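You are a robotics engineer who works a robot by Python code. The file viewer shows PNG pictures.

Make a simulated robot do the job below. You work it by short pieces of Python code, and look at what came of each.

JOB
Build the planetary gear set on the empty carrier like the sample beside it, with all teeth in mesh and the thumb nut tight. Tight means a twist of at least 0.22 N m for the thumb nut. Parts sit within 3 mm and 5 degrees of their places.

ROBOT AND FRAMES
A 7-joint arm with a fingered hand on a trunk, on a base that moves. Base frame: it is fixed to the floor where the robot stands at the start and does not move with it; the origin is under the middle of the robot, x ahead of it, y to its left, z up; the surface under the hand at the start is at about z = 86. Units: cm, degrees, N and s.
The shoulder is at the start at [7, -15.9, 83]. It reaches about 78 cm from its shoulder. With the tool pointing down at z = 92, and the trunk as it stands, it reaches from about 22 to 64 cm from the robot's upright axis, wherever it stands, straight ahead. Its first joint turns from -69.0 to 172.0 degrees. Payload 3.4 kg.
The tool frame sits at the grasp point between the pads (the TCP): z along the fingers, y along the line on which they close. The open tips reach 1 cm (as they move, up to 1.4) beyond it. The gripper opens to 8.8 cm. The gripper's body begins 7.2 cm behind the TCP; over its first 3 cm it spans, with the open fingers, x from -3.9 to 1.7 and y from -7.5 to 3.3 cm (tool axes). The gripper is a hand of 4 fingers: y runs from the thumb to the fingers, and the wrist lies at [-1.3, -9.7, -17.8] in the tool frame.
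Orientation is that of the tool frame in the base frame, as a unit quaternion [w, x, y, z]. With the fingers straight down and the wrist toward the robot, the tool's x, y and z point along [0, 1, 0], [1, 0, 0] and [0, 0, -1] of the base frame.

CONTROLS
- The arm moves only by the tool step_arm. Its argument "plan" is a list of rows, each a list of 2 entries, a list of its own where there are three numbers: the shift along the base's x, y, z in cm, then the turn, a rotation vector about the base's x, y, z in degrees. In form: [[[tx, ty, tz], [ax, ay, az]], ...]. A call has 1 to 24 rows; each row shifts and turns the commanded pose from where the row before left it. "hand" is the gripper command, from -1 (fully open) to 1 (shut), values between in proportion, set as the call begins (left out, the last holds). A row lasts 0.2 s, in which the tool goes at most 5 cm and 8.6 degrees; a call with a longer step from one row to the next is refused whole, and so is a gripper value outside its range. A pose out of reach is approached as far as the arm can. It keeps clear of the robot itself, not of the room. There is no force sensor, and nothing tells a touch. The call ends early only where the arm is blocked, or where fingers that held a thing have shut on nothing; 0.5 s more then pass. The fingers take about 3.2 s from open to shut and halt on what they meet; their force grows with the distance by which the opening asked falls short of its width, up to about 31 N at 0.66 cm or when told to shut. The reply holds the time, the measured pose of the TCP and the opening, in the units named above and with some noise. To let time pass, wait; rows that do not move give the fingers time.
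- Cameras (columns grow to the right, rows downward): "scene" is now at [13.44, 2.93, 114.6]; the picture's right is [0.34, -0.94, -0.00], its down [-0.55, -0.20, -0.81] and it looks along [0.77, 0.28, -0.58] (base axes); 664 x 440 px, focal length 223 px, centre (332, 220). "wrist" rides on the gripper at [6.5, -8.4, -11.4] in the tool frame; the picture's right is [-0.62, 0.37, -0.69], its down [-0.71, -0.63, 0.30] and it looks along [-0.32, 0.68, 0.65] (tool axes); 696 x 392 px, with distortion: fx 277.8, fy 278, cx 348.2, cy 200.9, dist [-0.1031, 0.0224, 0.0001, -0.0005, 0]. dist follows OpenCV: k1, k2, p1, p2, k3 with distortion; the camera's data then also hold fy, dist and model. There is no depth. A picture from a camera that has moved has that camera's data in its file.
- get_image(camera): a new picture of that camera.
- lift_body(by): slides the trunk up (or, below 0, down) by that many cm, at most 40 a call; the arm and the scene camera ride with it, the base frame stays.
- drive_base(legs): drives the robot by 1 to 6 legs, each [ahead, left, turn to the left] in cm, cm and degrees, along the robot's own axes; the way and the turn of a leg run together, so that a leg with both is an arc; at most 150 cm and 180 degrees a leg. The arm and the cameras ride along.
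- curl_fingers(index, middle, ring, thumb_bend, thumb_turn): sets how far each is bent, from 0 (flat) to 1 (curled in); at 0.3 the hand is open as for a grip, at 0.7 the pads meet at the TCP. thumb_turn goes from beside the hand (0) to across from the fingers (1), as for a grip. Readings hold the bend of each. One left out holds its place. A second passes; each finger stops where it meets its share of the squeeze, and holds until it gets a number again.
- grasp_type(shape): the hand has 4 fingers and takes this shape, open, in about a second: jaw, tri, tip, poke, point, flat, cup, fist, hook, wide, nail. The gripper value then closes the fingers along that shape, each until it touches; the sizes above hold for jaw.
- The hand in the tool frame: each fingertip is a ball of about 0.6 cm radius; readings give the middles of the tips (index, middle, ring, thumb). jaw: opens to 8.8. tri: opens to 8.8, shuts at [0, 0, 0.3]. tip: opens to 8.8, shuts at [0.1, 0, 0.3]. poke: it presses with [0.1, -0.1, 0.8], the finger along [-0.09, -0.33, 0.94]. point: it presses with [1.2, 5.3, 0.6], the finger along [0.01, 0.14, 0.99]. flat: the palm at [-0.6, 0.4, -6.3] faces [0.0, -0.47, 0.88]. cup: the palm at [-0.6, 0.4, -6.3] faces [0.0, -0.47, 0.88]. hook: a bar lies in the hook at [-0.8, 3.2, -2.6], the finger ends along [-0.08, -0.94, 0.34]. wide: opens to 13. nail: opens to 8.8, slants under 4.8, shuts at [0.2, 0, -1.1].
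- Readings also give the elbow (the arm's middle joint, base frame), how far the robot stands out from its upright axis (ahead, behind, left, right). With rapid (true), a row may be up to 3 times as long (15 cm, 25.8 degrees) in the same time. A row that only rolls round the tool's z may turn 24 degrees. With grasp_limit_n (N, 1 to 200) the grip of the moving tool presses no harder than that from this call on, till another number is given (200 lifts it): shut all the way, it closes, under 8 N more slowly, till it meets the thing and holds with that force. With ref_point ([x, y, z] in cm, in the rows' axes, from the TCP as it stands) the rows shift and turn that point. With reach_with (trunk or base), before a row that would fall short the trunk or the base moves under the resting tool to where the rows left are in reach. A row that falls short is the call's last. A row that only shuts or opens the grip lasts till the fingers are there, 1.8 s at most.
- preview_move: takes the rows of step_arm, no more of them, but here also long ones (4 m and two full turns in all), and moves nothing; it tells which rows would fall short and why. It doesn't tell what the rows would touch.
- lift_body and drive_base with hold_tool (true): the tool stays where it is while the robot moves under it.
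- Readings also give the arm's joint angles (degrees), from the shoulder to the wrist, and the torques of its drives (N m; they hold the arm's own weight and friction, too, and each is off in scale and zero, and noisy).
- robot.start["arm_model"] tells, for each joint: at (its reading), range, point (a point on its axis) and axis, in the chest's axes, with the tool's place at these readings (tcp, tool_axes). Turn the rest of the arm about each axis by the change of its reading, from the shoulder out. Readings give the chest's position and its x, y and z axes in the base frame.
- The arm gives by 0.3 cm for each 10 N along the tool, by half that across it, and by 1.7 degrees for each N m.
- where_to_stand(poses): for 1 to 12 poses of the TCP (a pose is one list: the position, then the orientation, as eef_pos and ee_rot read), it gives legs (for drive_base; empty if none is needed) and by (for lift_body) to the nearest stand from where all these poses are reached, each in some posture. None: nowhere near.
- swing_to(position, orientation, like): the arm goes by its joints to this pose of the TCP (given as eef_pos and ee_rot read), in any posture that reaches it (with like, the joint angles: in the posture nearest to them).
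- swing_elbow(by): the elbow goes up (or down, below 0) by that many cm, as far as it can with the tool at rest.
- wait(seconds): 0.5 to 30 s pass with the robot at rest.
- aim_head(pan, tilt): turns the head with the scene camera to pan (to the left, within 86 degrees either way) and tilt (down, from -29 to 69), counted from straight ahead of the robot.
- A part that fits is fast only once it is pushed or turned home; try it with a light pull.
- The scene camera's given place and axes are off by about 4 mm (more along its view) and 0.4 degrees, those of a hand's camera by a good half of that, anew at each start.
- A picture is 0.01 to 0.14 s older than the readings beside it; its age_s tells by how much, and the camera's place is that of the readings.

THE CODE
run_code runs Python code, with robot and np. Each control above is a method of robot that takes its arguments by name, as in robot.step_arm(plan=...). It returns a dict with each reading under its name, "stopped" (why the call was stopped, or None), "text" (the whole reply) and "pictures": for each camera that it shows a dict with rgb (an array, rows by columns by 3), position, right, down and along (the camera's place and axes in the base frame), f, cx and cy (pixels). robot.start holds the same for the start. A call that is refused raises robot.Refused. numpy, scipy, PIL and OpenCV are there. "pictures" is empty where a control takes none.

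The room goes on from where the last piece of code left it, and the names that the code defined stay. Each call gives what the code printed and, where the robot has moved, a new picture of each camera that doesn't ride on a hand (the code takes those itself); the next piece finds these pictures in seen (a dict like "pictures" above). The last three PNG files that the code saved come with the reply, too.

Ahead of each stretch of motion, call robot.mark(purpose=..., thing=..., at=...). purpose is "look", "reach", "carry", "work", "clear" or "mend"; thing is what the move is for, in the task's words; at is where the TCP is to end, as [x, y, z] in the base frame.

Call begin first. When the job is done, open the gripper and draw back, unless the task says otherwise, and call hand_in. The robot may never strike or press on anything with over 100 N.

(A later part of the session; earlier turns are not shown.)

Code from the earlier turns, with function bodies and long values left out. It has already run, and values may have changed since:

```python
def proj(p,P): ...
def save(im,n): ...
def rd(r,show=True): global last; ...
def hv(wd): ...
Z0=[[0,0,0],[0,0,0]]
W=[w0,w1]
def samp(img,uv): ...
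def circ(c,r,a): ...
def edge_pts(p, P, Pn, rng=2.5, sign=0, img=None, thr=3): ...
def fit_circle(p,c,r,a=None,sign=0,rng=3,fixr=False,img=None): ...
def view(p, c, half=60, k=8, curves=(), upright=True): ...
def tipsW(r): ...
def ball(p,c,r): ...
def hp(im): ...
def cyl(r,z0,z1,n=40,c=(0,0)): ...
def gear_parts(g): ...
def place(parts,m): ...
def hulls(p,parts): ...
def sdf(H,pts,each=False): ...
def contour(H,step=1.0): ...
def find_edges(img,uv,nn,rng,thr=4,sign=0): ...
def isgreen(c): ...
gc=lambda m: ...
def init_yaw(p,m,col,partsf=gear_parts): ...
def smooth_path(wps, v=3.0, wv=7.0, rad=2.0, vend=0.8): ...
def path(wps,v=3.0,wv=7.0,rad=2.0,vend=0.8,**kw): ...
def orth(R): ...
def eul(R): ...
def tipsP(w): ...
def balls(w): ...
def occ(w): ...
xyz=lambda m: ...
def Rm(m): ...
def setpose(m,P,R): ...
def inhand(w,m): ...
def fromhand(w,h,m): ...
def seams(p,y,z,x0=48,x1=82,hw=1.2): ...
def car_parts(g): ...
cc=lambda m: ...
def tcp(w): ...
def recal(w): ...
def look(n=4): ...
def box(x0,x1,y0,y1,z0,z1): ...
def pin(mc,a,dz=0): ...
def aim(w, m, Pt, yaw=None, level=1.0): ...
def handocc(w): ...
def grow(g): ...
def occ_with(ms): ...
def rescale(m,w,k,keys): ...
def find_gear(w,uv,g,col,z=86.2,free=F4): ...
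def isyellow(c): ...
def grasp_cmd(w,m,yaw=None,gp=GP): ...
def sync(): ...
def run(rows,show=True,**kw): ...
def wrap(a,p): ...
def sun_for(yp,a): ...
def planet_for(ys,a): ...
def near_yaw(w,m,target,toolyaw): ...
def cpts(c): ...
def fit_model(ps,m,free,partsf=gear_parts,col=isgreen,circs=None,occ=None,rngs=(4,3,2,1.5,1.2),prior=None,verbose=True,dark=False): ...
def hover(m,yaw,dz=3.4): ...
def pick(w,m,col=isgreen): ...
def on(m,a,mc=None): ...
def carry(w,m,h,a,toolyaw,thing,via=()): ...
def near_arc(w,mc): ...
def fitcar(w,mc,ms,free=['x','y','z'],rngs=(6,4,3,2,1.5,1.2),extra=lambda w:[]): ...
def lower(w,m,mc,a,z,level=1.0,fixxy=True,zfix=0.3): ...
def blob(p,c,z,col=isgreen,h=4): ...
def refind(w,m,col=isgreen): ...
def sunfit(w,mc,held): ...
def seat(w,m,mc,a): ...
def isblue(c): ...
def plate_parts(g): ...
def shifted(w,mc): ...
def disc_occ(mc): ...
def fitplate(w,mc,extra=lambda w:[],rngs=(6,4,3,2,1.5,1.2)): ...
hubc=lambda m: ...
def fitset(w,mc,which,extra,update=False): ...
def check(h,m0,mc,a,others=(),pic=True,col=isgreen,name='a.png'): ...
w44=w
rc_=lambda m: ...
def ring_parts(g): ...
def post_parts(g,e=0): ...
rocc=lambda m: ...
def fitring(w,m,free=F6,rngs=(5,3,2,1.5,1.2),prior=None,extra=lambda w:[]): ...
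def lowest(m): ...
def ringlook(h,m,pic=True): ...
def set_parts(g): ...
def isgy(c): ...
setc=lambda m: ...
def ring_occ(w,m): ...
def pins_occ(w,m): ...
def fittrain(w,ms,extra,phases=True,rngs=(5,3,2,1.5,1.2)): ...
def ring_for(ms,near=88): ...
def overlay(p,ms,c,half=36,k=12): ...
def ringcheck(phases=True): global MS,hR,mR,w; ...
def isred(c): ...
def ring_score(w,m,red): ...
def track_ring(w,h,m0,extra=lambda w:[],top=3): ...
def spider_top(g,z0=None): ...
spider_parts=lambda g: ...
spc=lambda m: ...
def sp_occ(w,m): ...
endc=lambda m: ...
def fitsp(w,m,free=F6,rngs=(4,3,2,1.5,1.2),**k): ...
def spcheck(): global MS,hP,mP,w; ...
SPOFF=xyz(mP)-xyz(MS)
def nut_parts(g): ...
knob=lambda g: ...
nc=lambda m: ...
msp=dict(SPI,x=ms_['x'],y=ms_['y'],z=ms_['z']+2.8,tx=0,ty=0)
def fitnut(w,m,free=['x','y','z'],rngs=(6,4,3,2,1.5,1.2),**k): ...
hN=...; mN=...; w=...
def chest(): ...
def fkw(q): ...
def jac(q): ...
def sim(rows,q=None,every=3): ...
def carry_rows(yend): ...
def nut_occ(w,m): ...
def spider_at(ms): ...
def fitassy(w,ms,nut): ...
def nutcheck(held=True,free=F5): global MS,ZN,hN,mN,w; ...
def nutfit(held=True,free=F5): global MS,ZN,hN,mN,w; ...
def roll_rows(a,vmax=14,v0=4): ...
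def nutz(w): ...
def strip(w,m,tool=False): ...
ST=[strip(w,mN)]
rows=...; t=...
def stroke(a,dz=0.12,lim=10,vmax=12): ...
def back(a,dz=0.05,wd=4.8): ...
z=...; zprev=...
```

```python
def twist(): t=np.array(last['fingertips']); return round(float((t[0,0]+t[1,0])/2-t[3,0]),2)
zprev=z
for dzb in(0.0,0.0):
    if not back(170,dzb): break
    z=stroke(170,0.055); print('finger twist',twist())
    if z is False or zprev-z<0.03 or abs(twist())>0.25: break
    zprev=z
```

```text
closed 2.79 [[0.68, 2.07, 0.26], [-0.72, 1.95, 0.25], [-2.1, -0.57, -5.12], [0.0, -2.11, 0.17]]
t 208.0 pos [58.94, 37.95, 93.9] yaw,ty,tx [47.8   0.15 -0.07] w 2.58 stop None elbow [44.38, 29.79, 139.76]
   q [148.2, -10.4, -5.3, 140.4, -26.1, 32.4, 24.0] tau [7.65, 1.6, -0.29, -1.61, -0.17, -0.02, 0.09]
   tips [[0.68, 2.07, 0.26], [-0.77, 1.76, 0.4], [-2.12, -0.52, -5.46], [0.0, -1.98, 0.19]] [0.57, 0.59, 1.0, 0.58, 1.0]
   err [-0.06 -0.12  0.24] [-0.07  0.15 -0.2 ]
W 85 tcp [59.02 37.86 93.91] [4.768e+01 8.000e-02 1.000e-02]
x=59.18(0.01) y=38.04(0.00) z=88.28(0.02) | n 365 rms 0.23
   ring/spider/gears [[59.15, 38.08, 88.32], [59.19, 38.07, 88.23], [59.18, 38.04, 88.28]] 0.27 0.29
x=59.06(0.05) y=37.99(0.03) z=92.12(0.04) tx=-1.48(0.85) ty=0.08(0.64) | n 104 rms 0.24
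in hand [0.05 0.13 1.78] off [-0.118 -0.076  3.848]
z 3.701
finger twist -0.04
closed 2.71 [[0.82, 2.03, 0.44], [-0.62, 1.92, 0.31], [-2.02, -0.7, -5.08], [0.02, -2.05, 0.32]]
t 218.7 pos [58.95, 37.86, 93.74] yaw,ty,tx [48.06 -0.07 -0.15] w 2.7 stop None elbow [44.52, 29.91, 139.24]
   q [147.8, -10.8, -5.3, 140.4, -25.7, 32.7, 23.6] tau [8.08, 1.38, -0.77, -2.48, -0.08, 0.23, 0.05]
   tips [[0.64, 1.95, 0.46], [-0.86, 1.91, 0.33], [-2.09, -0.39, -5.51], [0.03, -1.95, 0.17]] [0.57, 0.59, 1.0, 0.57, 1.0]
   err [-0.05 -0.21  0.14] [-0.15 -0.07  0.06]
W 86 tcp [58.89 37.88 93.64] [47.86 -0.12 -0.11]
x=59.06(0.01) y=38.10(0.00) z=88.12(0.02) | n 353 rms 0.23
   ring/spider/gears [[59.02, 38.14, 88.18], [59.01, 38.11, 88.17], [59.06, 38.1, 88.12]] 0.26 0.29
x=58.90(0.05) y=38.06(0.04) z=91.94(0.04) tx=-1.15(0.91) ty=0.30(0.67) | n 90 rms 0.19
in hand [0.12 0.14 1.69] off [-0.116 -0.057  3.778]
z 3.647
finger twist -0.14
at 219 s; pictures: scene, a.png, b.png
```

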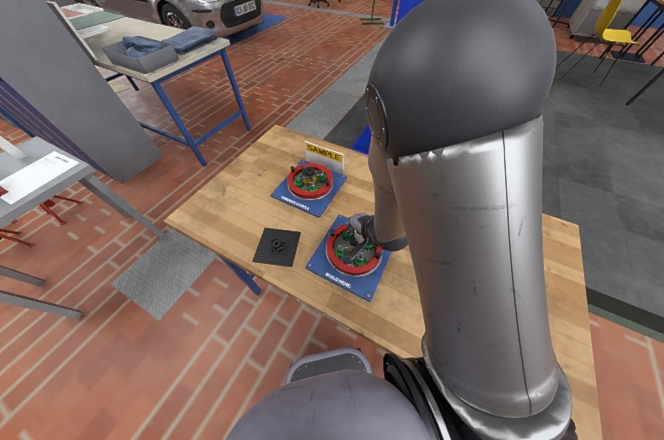

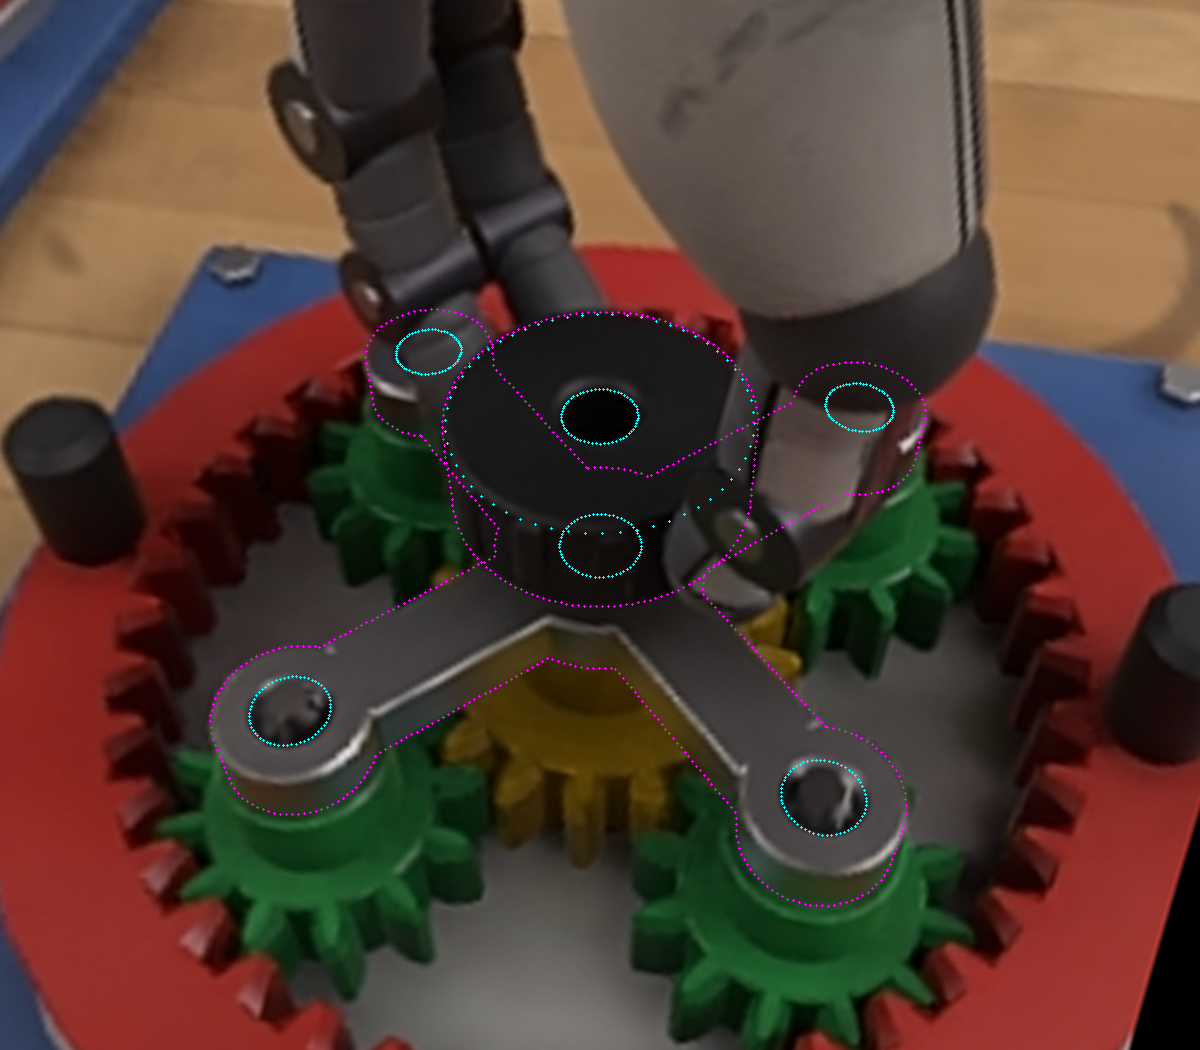

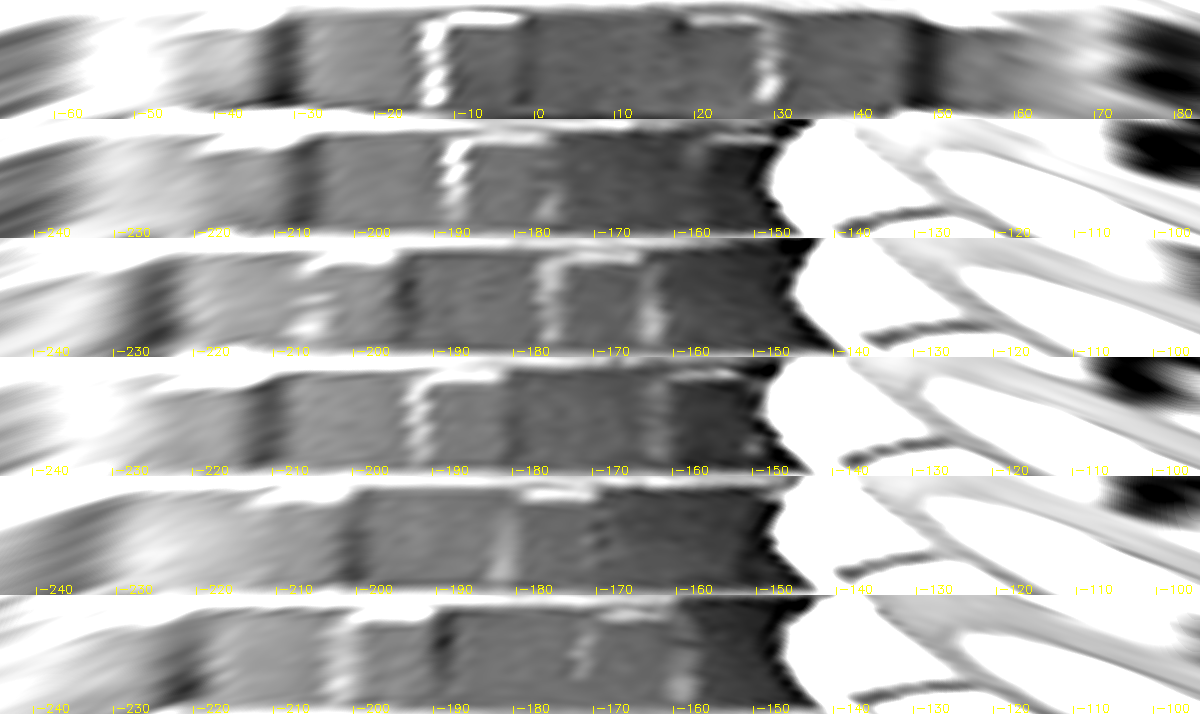

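```python
def ribphase(w,m):
    a0=np.degrees(np.arctan2(*(w['position']-xyz(m))[[1,0]])); A=np.arange(-45,15,.5)+a0; img=w['rgb'].astype(float).mean(2); best=None
    def ringv(z,r): return samp(img,proj(w,circ([0,0,z],r,np.radians(A))@Rm(dict(m,yaw=0)).T+xyz(m)))
    for dz in np.arange(-.2,.06,.02):
        v=ringv(m['H']+dz,m['rk']-.04); t=(A-A.mean())/30
        X=np.c_[np.cos(np.radians(12*A)),np.sin(np.radians(12*A)),np.ones(len(A)),t,t*t]; c=np.linalg.lstsq(X,v,rcond=None)[0]
        if best is None or np.hypot(*c[:2])>best[0]: best=(np.hypot(*c[:2]),np.degrees(np.arctan2(c[1],c[0]))/12)
    return round(best[1],1),round(best[0],1)
print(ribphase(w,mN))
def quick():
    global w,mN,hN
    w=look(6); m=fitnut(w,dict(fromhand(w,hN,mN),tx=0,ty=0),['x','y','z'],(6,4,3,2,1.5,1.2),prior=dict(z=.05),verbose=False); mN=m; hN=inhand(w,m)
    ph=ribphase(w,m); y=eul(tcp(w)[1])[0]; ST.append(strip(w,m)); save(np.vstack(ST[-7:]),'b.png')
    print('  yaw',y,'rib',ph,'rel',round(wrap(ph[0]-y,30),1),'twist',twist(),'in hand',hN[0].round(2)); return ph[0],wrap(ph[0]-y,30)
hN=inhand(w,mN)
if back(170,0):
    r=run([Z0],hand=1,grasp_limit_n=14)
    ph0,rel0=quick()
    for i in range(4):
        rows=roll_rows(-40,8,3); rows[0][0]=[0,0,-.012]
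        r=run(rows); ph,rel=quick()
        if abs(wrap(rel-rel0,30))>5 or abs(twist())>0.3 or r['stopped']: break
    save(view(w,xyz(mN)+[0,0,1.5],(70,60),7)['rgb'],'a.png')
```

```text
(np.float64(14.9), np.float64(9.0))
t 225.5 pos [58.96, 38.02, 93.78] yaw,ty,tx [-1.417e+02  4.600e-01  1.000e-01] w 2.82 stop None elbow [48.41, 34.53, 132.87]
   q [129.0, -12.7, -6.7, 92.5, -164.4, 75.6, -6.6] tau [11.71, 0.46, -1.18, -3.78, 0.04, 0.52, -0.04]
   tips [[0.65, 1.88, 0.32], [-0.8, 1.94, 0.34], [-2.05, -0.64, -5.25], [0.02, -2.04, 0.22]] [0.58, 0.59, 0.99, 0.56, 1.0]
   err [-0.04 -0.05  0.18] [0.1  0.46 0.3 ]
W 87 tcp [58.82 38.23 93.76] [-141.87    0.56    0.25]
  yaw -141.87 rib (np.float64(-14.7), np.float64(11.6)) rel 7.2 twist -0.1 in hand [0.21 0.08 1.67]
t 227.5 pos [58.93, 38.05, 93.74] yaw,ty,tx [178.3    0.24   0.25] w 2.8 stop None elbow [49.94, 32.05, 133.61]
   q [130.0, -6.6, -12.3, 97.1, -144.3, 72.4, 11.6] tau [11.38, 1.23, -2.11, -2.65, -0.14, 0.33, 0.03]
   tips [[0.76, 1.86, 0.29], [-0.71, 1.96, 0.3], [-2.12, -0.47, -5.46], [-0.01, -2.1, 0.19]] [0.59, 0.59, 1.0, 0.57, 1.0]
   err [-0.07 -0.02  0.15] [0.25 0.24 0.3 ]
W 88 tcp [58.92 38.1  93.8 ] [178.16   0.31   0.25]
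  yaw 178.16 rib (np.float64(11.2), np.float64(10.3)) rel 13.0 twist 0.04 in hand [0.12 0.1  1.7 ]
at 228 s; pictures: scene, b.png, a.png
```

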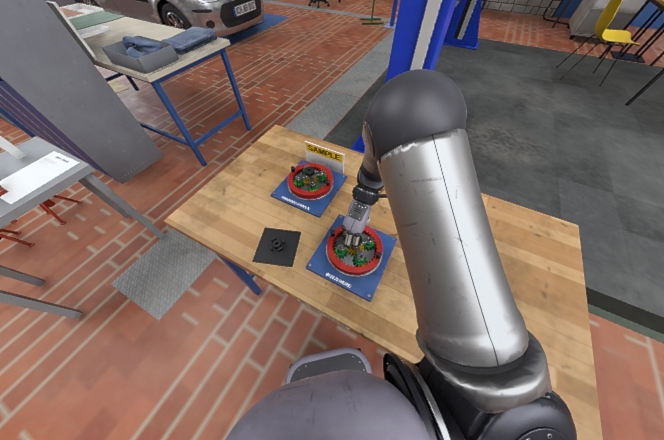

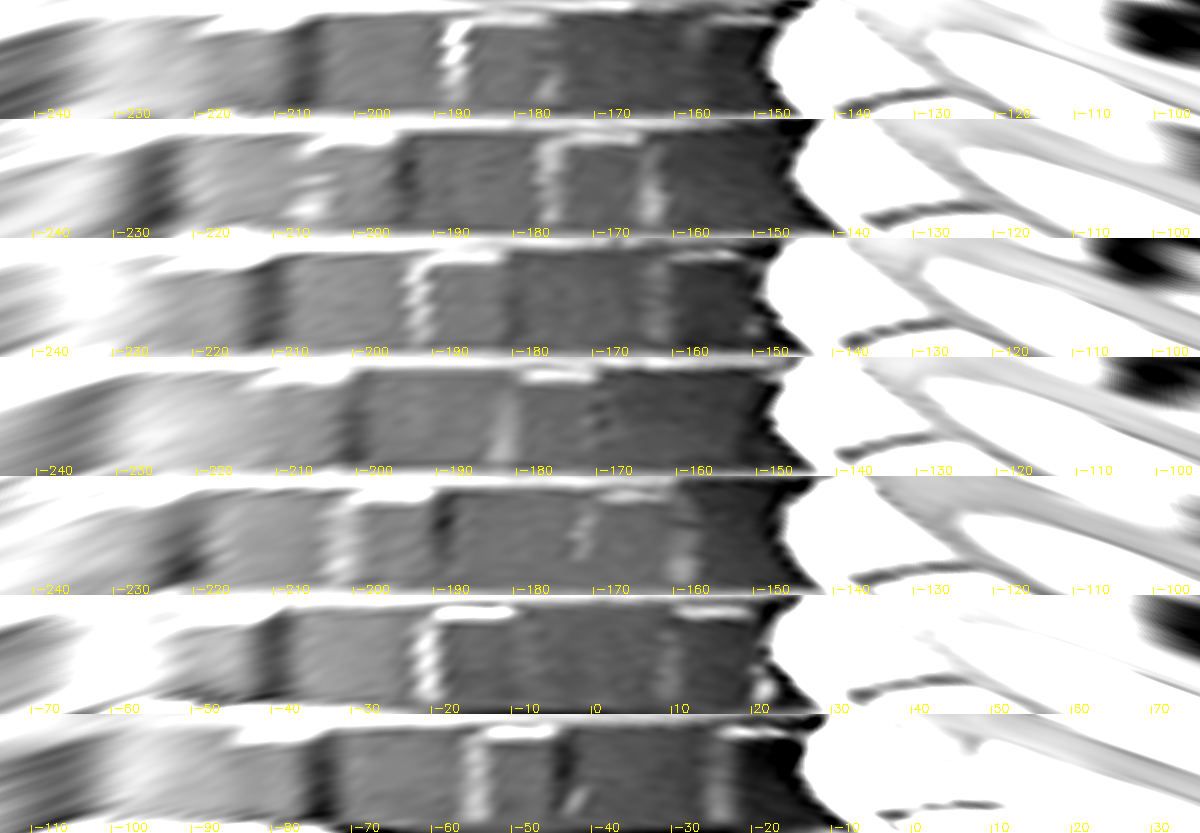

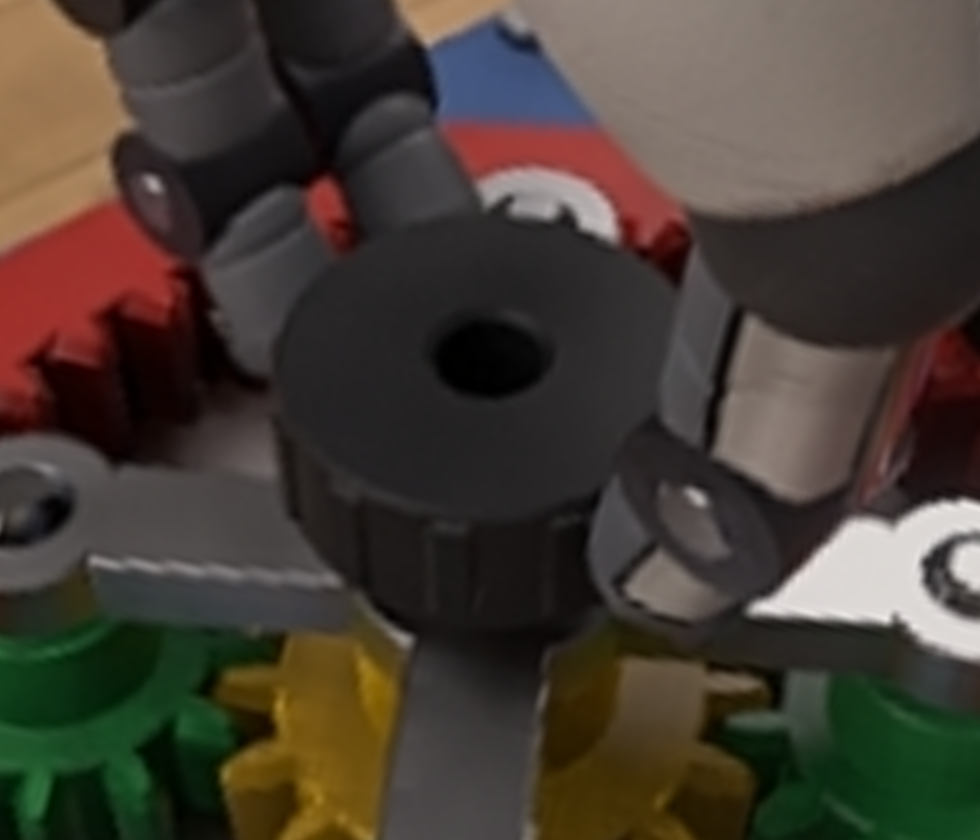

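```python
def step(a,v=7):
    global ph,rel
    rows=roll_rows(-a,v,3); rows[0][0]=[0,0,-.125*a/360]
    p0_=ph; r=run(rows); ph,rel=quick(); moved=-(wrap(ph-p0_+a/2,30)-a/2); print('  NUT MOVED',round(moved,1),'of',a); return moved
for i in range(5):
    mv=step(25)
    if mv<20 or abs(twist())>0.3 or last['stopped']: break
save(view(w,xyz(mN)+[0,0,1.5],(70,60),7)['rgb'],'a.png')
```

```text
t 228.9 pos [58.94, 38.09, 93.73] yaw,ty,tx [1.535e+02 6.000e-02 1.000e-01] w 2.73 stop None elbow [51.0, 30.14, 134.96]
   q [133.2, -3.4, -14.3, 104.6, -131.6, 65.0, 21.0] tau [10.53, 0.8, -2.41, -1.86, -0.27, 0.15, 0.09]
   tips [[0.71, 1.82, 0.33], [-0.82, 1.78, 0.21], [-2.12, -0.47, -5.46], [0.05, -2.13, 0.15]] [0.59, 0.6, 1.0, 0.56, 1.0]
   err [-0.06  0.02  0.15] [0.1  0.06 0.5 ]
W 89 tcp [58.91 38.08 93.69] [1.5339e+02 1.0000e-01 1.9000e-01]
  yaw 153.39 rib (np.float64(13.2), np.float64(12.5)) rel 9.8 twist -0.1 in hand [0.14 0.06 1.68]
  NUT MOVED -2.0 of 25
at 229 s; pictures: scene, b.png, a.png
```

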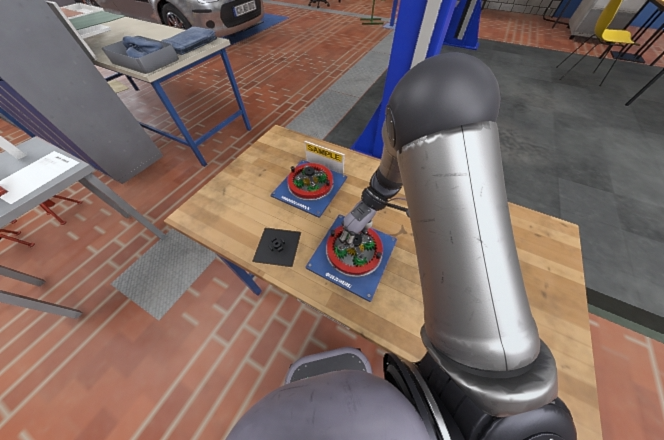

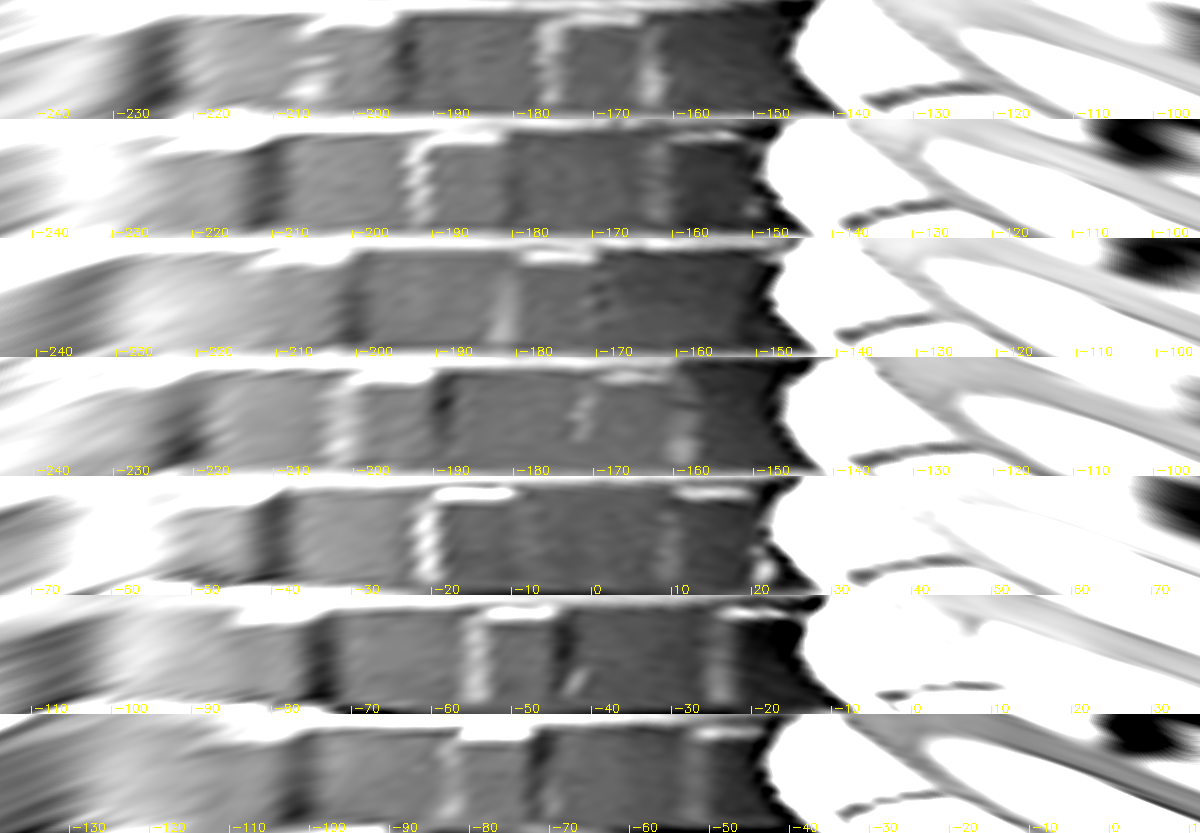

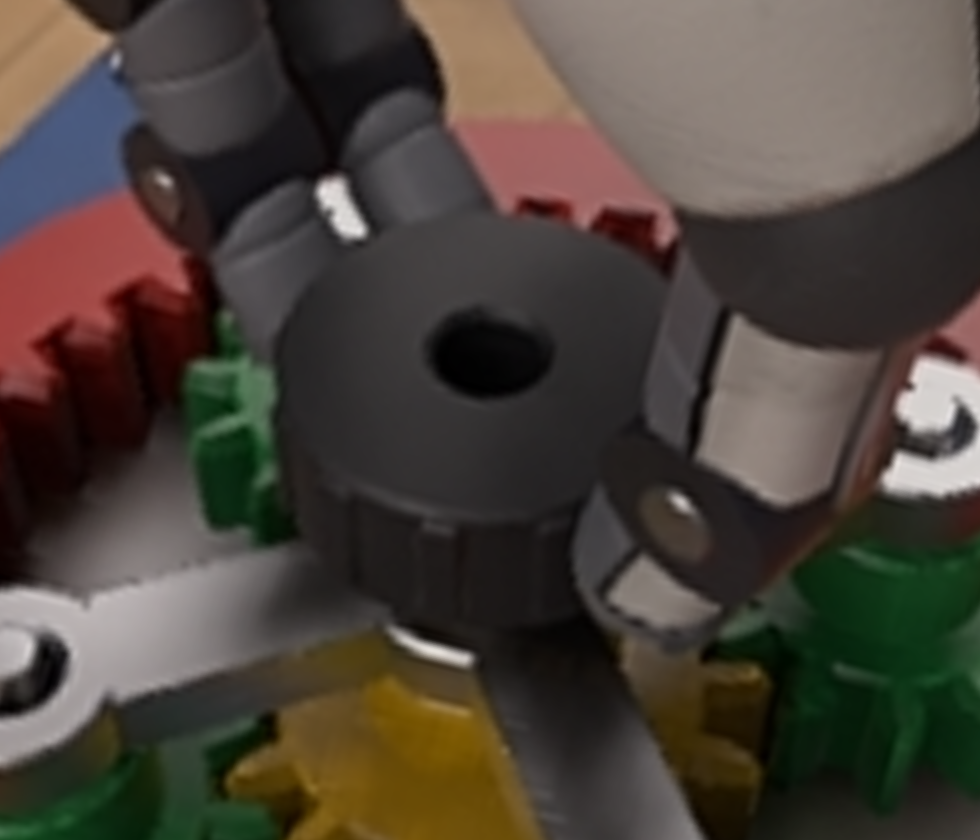

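```python
for i in range(5):
    mv=step(20)
    if mv<14.5 or abs(twist())>0.3 or last['stopped']: break
save(view(w,xyz(mN)+[0,0,1.5],(70,60),7)['rgb'],'a.png')
```

```text
t 230.3 pos [58.94, 38.1, 93.71] yaw,ty,tx [1.3343e+02 4.0000e-02 1.1000e-01] w 2.74 stop None elbow [50.81, 28.58, 136.36]
   q [136.9, -1.0, -14.9, 112.3, -120.3, 57.0, 26.9] tau [9.35, -0.05, -0.97, -1.01, -0.19, 0.49, 0.18]
   tips [[0.71, 1.82, 0.33], [-0.82, 1.78, 0.21], [-2.12, -0.47, -5.46], [0.05, -2.13, 0.15]] [0.59, 0.6, 1.0, 0.56, 1.0]
   err [-0.06  0.03  0.13] [0.11 0.04 0.43]
W 90 tcp [58.85 38.06 93.53] [1.3336e+02 8.0000e-02 1.0000e-02]
  yaw 133.36 rib (np.float64(-6.2), np.float64(10.8)) rel 10.4 twist -0.1 in hand [0.13 0.03 1.64]
  NUT MOVED 19.4 of 20
t 231.9 pos [58.97, 38.07, 93.73] yaw,ty,tx [ 1.1296e+02 -9.0000e-02  1.4000e-01] w 2.74 stop None elbow [50.47, 26.65, 137.57]
   q [140.9, 1.8, -14.3, 120.7, -106.3, 46.9, 29.5] tau [8.76, -1.35, -0.95, -1.33, -0.22, 0.66, 0.13]
   tips [[0.71, 1.82, 0.33], [-0.82, 1.78, 0.21], [-2.12, -0.47, -5.46], [0.05, -2.13, 0.15]] [0.59, 0.6, 1.0, 0.58, 1.0]
   err [-0.03 -0.    0.16] [ 0.14 -0.09 -0.04]
W 91 tcp [59.01 38.04 93.75] [112.88  -0.15   0.19]
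  yaw 112.88 rib (np.float64(3.7), np.float64(8.6)) rel 10.8 twist -0.1 in hand [0.13 0.04 1.66]
  NUT MOVED 20.1 of 20
t 233.4 pos [58.99, 38.07, 93.6] yaw,ty,tx [93.21  0.12  0.11] w 2.74 stop None elbow [49.86, 25.34, 138.62]
   q [144.4, 3.6, -12.4, 128.4, -87.2, 37.5, 27.6] tau [8.66, -0.49, -0.41, -0.7, -0.16, 0.35, 0.06]
   tips [[0.71, 1.82, 0.33], [-0.82, 1.78, 0.21], [-2.12, -0.47, -5.46], [0.05, -2.13, 0.15]] [0.59, 0.6, 1.0, 0.59, 1.0]
   err [-0.01 -0.    0.04] [0.11 0.12 0.21]
W 92 tcp [58.99 38.02 93.62] [9.317e+01 2.000e-02 2.000e-02]
  yaw 93.17 rib (np.float64(15.0), np.float64(9.6)) rel 11.8 twist -0.1 in hand [0.09 0.11 1.71]
  NUT MOVED 18.7 of 20
t 234.8 pos [59.01, 38.04, 93.6] yaw,ty,tx [ 7.32e+01  2.00e-02 -1.10e-01] w 2.74 stop None elbow [48.47, 26.02, 139.61]
   q [146.6, 0.5, -9.9, 135.2, -58.7, 33.3, 21.1] tau [8.21, -0.99, 0.46, -0.68, -0.24, 0.33, 0.14]
   tips [[0.71, 1.82, 0.33], [-0.82, 1.78, 0.21], [-2.12, -0.47, -5.46], [0.05, -2.13, 0.15]] [0.59, 0.6, 1.0, 0.59, 1.0]
   err [ 0.01 -0.03  0.05] [-0.11  0.02  0.2 ]
W 93 tcp [58.9  38.1  93.59] [ 7.296e+01 -1.200e-01 -5.000e-02]
  yaw 72.96 rib (np.float64(-5.8), np.float64(10.0)) rel 11.2 twist -0.1 in hand [0.07 0.1  1.73]
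  NUT MOVED 20.8 of 20
t 236.2 pos [59.06, 38.03, 93.74] yaw,ty,tx [53.27  0.29  0.22] w 2.74 stop None elbow [45.18, 29.38, 139.31]
   q [147.4, -8.9, -7.0, 139.7, -33.4, 33.9, 24.0] tau [8.22, 1.1, -0.12, -0.83, -0.21, 0.13, 0.13]
   tips [[0.72, 1.9, 0.33], [-0.82, 1.78, 0.21], [-2.12, -0.47, -5.46], [0.05, -2.13, 0.15]] [0.59, 0.59, 1.0, 0.58, 1.0]
   err [ 0.06 -0.04  0.19] [0.22 0.29 0.28]
W 94 tcp [58.93 37.94 93.76] [53.1   0.19  0.1 ]
  yaw 53.1 rib (np.float64(4.2), np.float64(9.3)) rel 11.1 twist -0.1 in hand [0.07 0.15 1.75]
  NUT MOVED 20.0 of 20
at 236 s; pictures: scene, b.png, a.png
```

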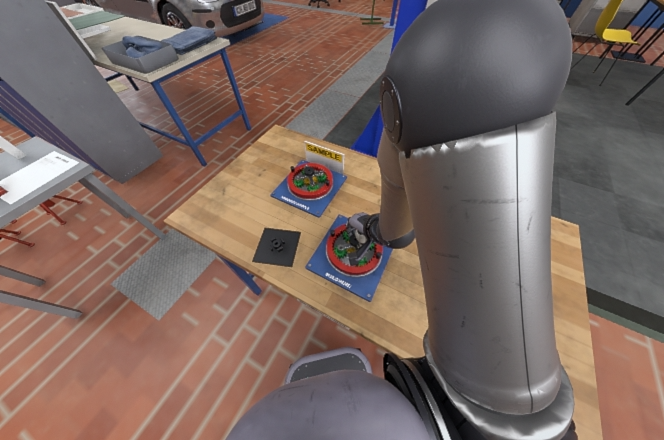

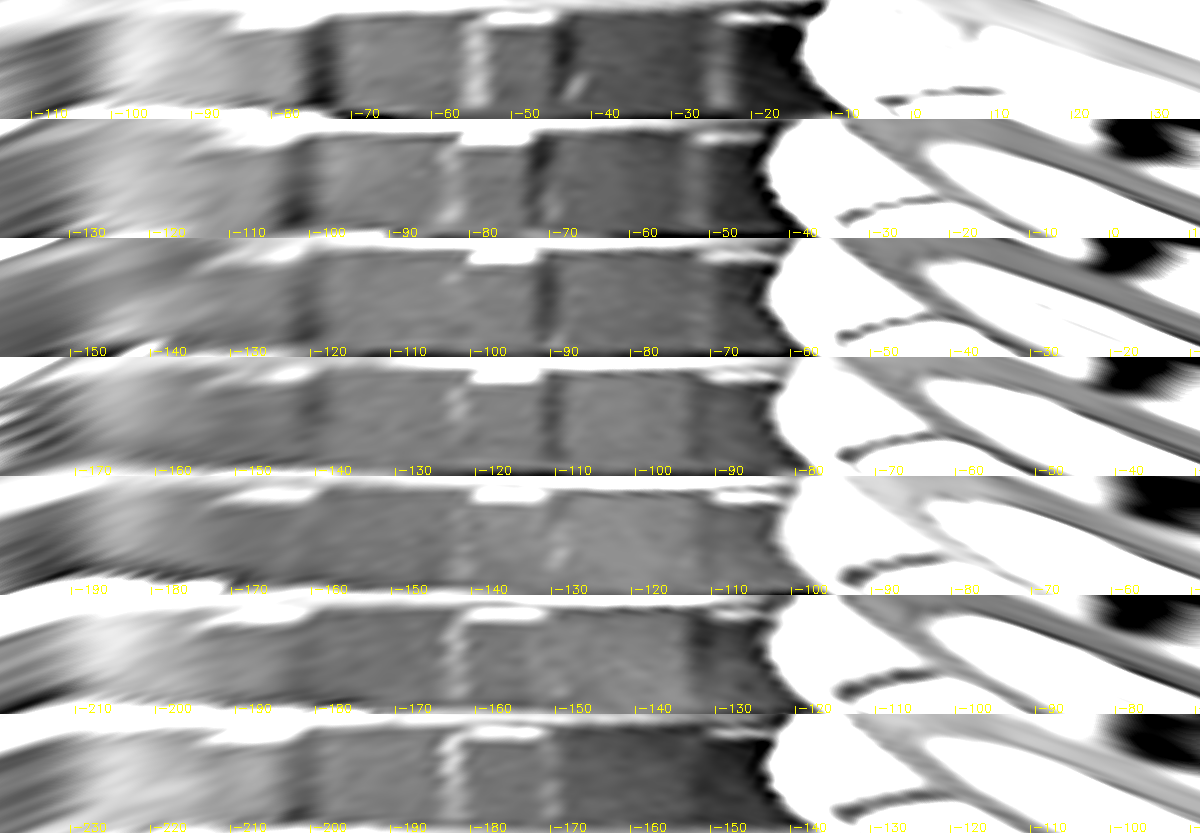

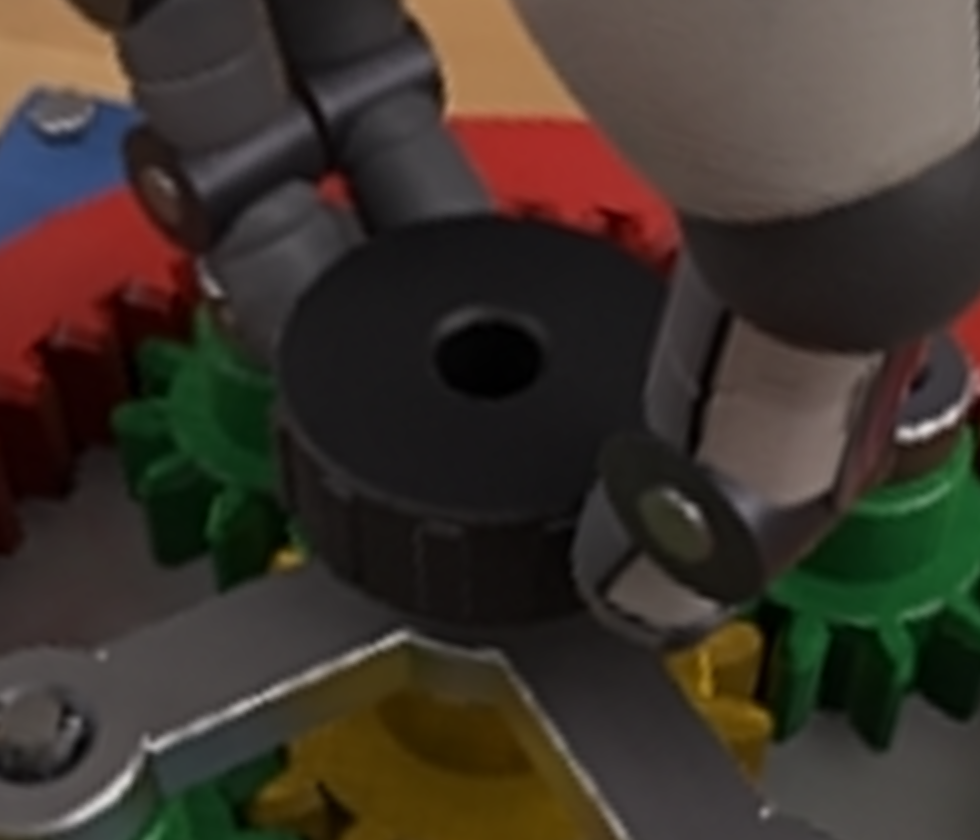

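```python
nutfit(False); print('z',nutz(w)); hN=inhand(w,mN)
if back(155,0.03):
    r=run([Z0],hand=1,grasp_limit_n=12)
    ph,rel=quick(); rel0=rel
    for i in range(3):
        rows=roll_rows(-52,9,3); rows[0][0]=[0,0,-.018]
        r=run(rows); ph,rel=quick()
        if abs(wrap(rel-rel0,30))>7 or abs(twist())>0.25 or r['stopped']: break
    save(view(w,xyz(mN)+[0,0,1.5],(70,60),7)['rgb'],'c.png')
```

```text
x=59.08(0.01) y=38.11(0.00) z=88.26(0.02) | n 369 rms 0.23
   ring/spider/gears [[59.05, 38.15, 88.32], [59.02, 38.11, 88.32], [59.08, 38.11, 88.26]] 0.26 0.29
x=58.93(0.04) y=38.05(0.03) z=92.17(0.04) tx=-0.45(0.79) ty=-2.33(0.81) | n 102 rms 0.24
in hand [0.06 0.1  1.59] off [-0.111 -0.06   3.853]
z 3.5912987688884073
t 242.6 pos [58.9, 38.03, 93.61] yaw,ty,tx [-1.5175e+02  2.0000e-01  1.2000e-01] w 2.86 stop None elbow [48.82, 34.0, 132.78]
   q [128.6, -11.7, -8.8, 92.7, -158.8, 75.6, -2.2] tau [12.51, 1.24, -1.79, -3.83, 0.06, 0.07, -0.03]
   tips [[0.7, 1.9, 0.29], [-0.69, 1.83, 0.29], [-2.13, -0.63, -4.99], [-0.02, -2.06, 0.17]] [0.58, 0.58, 0.98, 0.55, 1.0]
   err [-0.1  -0.04  0.03] [0.12 0.2  0.25]
W 95 tcp [58.9  38.06 93.66] [-151.84    0.18    0.2 ]
  yaw -151.84 rib (np.float64(4.1), np.float64(10.3)) rel 5.9 twist 0.03 in hand [0.16 0.07 1.65]
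t 244.7 pos [58.87, 38.03, 93.61] yaw,ty,tx [1.5608e+02 3.0000e-02 2.5000e-01] w 2.63 stop None elbow [50.51, 30.27, 134.62]
   q [133.0, -3.8, -14.3, 104.0, -132.7, 66.0, 19.9] tau [10.83, 0.36, -1.9, -2.56, -0.01, 0.25, 0.0]
   tips [[0.76, 1.69, 0.3], [-0.69, 1.83, 0.29], [-2.16, -0.28, -5.51], [-0.12, -2.15, 0.22]] [0.59, 0.58, 1.0, 0.58, 1.0]
   err [-0.13 -0.04  0.05] [0.25 0.03 0.08]
W 96 tcp [58.86 38.07 93.6 ] [ 1.5596e+02 -1.0000e-02  3.1000e-01]
  yaw 155.96 rib (np.float64(-13.6), np.float64(10.1)) rel 10.4 twist 0.16 in hand [ 0.09 -0.02  1.65]
t 246.9 pos [58.96, 37.99, 93.67] yaw,ty,tx [1.0414e+02 1.0000e-02 1.1000e-01] w 2.76 stop None elbow [50.09, 26.58, 137.97]
   q [142.1, 1.2, -14.3, 124.1, -98.0, 43.9, 29.4] tau [9.81, -0.11, -1.19, -1.85, 0.01, 0.41, 0.0]
   tips [[0.79, 1.77, 0.35], [-0.69, 1.83, 0.29], [-2.16, -0.28, -5.51], [-0.02, -2.12, 0.25]] [0.59, 0.59, 1.0, 0.56, 1.0]
   err [-0.04 -0.08  0.13] [0.11 0.01 0.14]
W 97 tcp [59.03 37.84 93.56] [ 1.041e+02 -3.000e-02 -5.000e-02]
  yaw 104.1 rib (np.float64(-6.9), np.float64(11.2)) rel 9.0 twist 0.07 in hand [0.1  0.07 1.72]
t 249.1 pos [58.96, 37.94, 93.64] yaw,ty,tx [ 5.193e+01 -1.100e-01 -4.000e-02] w 2.63 stop None elbow [44.46, 30.23, 139.53]
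   q [147.3, -10.5, -6.7, 140.0, -31.4, 34.2, 24.5] tau [7.37, 0.56, -0.67, -0.53, -0.22, -0.14, 0.11]
   tips [[0.79, 1.77, 0.35], [-0.69, 1.83, 0.29], [-2.16, -0.28, -5.51], [-0.02, -2.12, 0.25]] [0.59, 0.58, 1.0, 0.58, 1.0]
   err [-0.04 -0.13  0.12] [-0.04 -0.11 -0.07]
W 98 tcp [58.95 37.91 93.56] [51.86 -0.26 -0.14]
  yaw 51.86 rib (np.float64(1.2), np.float64(8.7)) rel 9.3 twist 0.07 in hand [0.05 0.15 1.76]
at 249 s; pictures: scene, a.png, b.png, c.png
```

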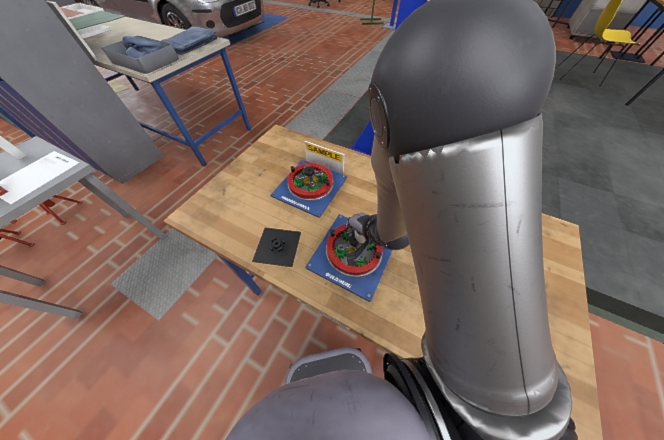

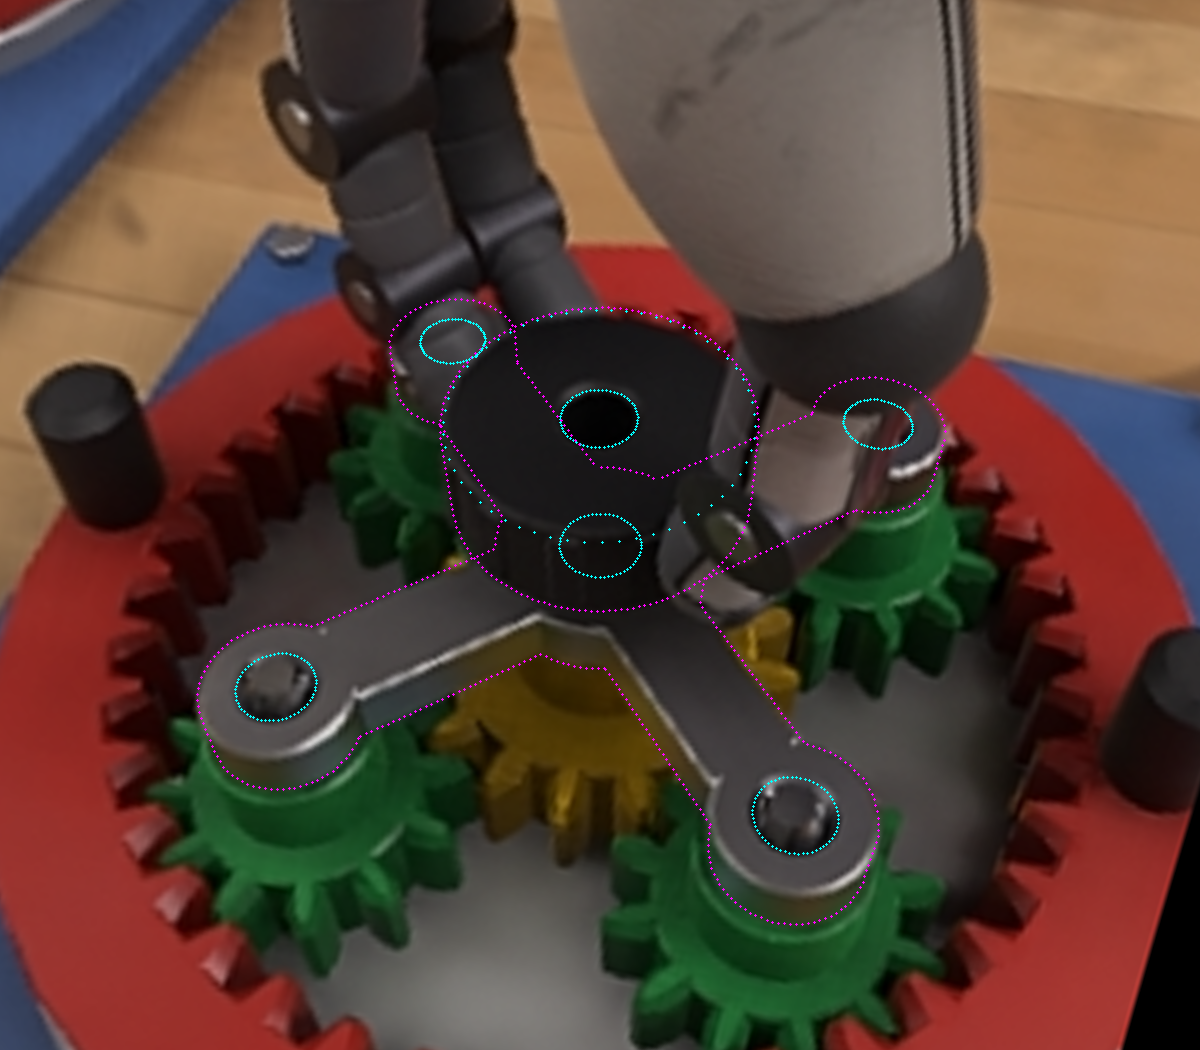

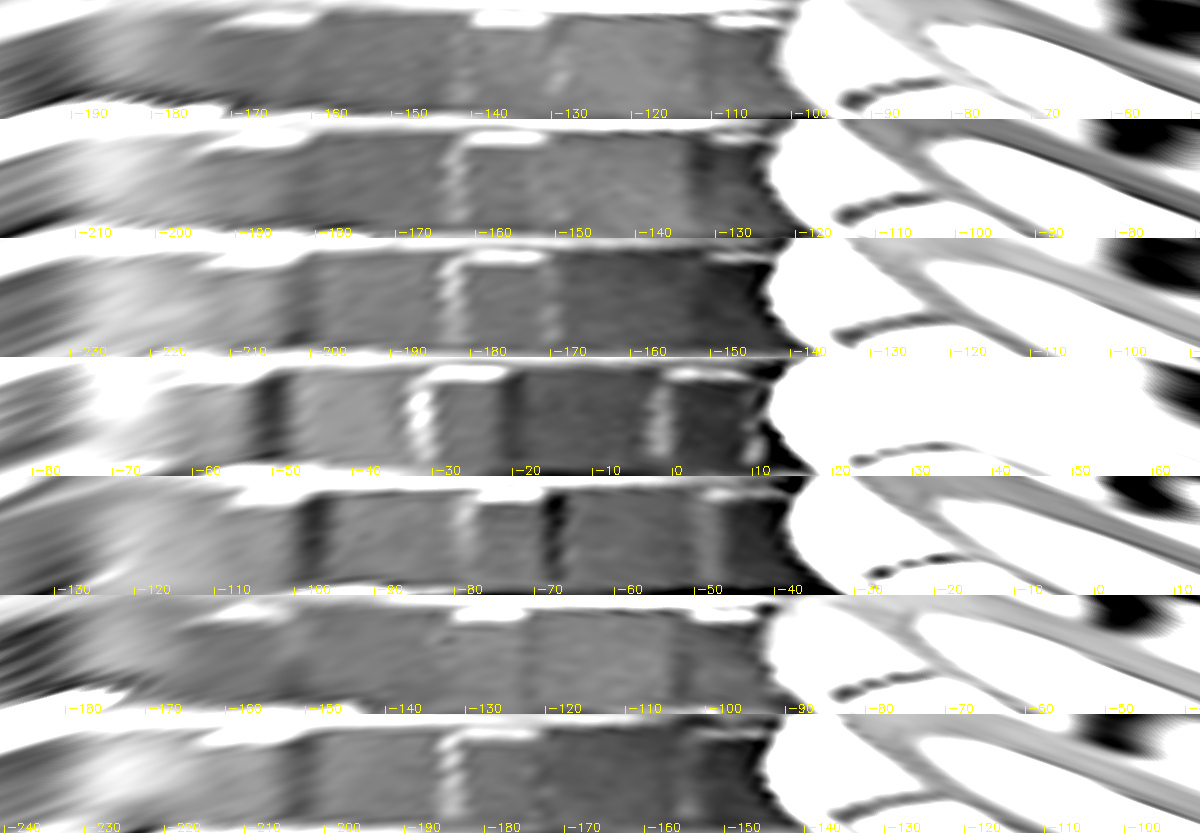

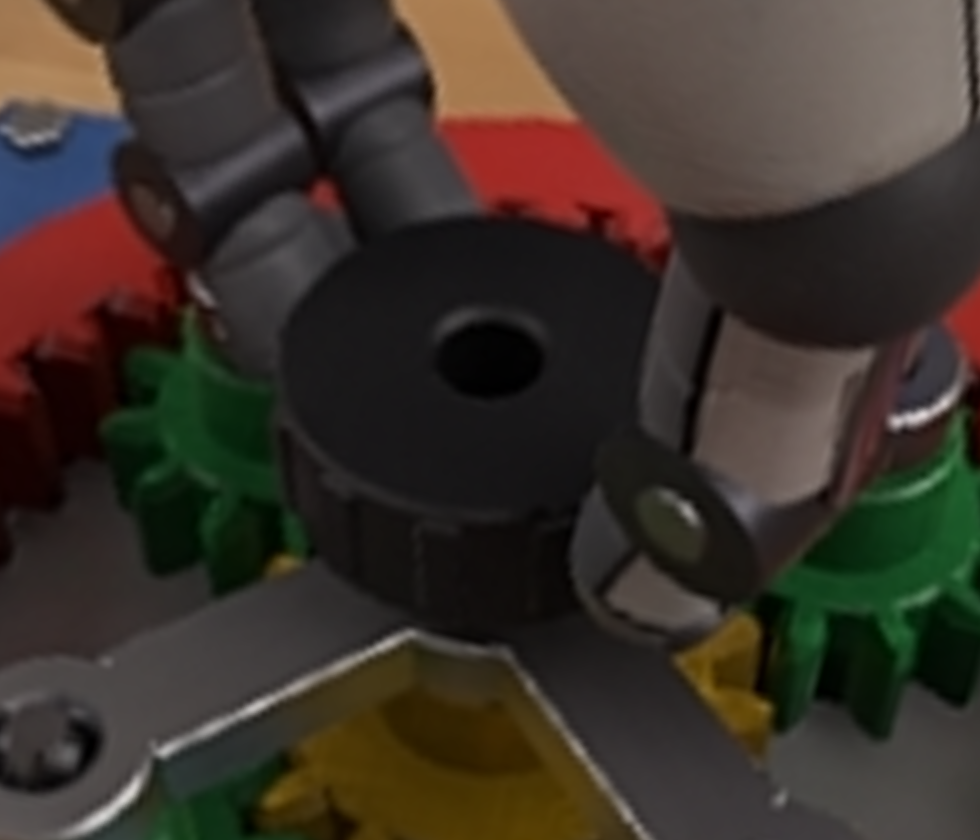

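```python
nutfit(False,['x','y','z']); print('z',nutz(w)); hN=inhand(w,mN)
out=[]
for q in(W[10],w44):
    sp=fit_model(q,msp,['x','y'],partsf=spider_top,col=None,occ=lambda w_:handocc(w_)+nut_occ(w_,dict(mN,x=msp['x'],y=msp['y'],z=msp['z']+.75)),rngs=(2,1.5,1.2))
    n_=fit_model(q,dict(mN,x=sp['x'],y=sp['y'],z=sp['z']+.7,tx=0,ty=0),['z'],partsf=knob,col=None,dark=True,circs=lambda m:[(m['rb'],m['H'])],occ=handocc,rngs=(2,1.5,1.2)); print('sample nut z in my measure',n_['z']-sp['z']+SPOFF[2])
    out.append(overlay(q,[(n_,nut_parts,nc),(sp,spider_top,None)],xyz(n_),(36,30),9))
save(np.hstack(out),'c.png')
```

```text
x=59.13(0.01) y=38.04(0.00) z=88.11(0.02) | n 349 rms 0.25
   ring/spider/gears [[59.1, 38.08, 88.15], [59.05, 38.02, 88.19], [59.13, 38.04, 88.11]] 0.26 0.31
x=59.02(0.02) y=38.06(0.01) z=91.78(0.03) | n 102 rms 0.24
in hand [0.04 0.16 1.78] off [-0.073  0.018  3.627]
z 3.5403486814961695
x=75.99(0.01) y=63.00(0.01) | n 182 rms 0.31
z=91.84(0.01) | n 86 rms 0.22
sample nut z in my measure 3.6562252275159466
x=75.63(0.02) y=62.85(0.03) | n 109 rms 0.28
z=91.82(0.01) | n 71 rms 0.24
sample nut z in my measure 3.640943786320605
at 249 s; pictures: a.png, c.png
```

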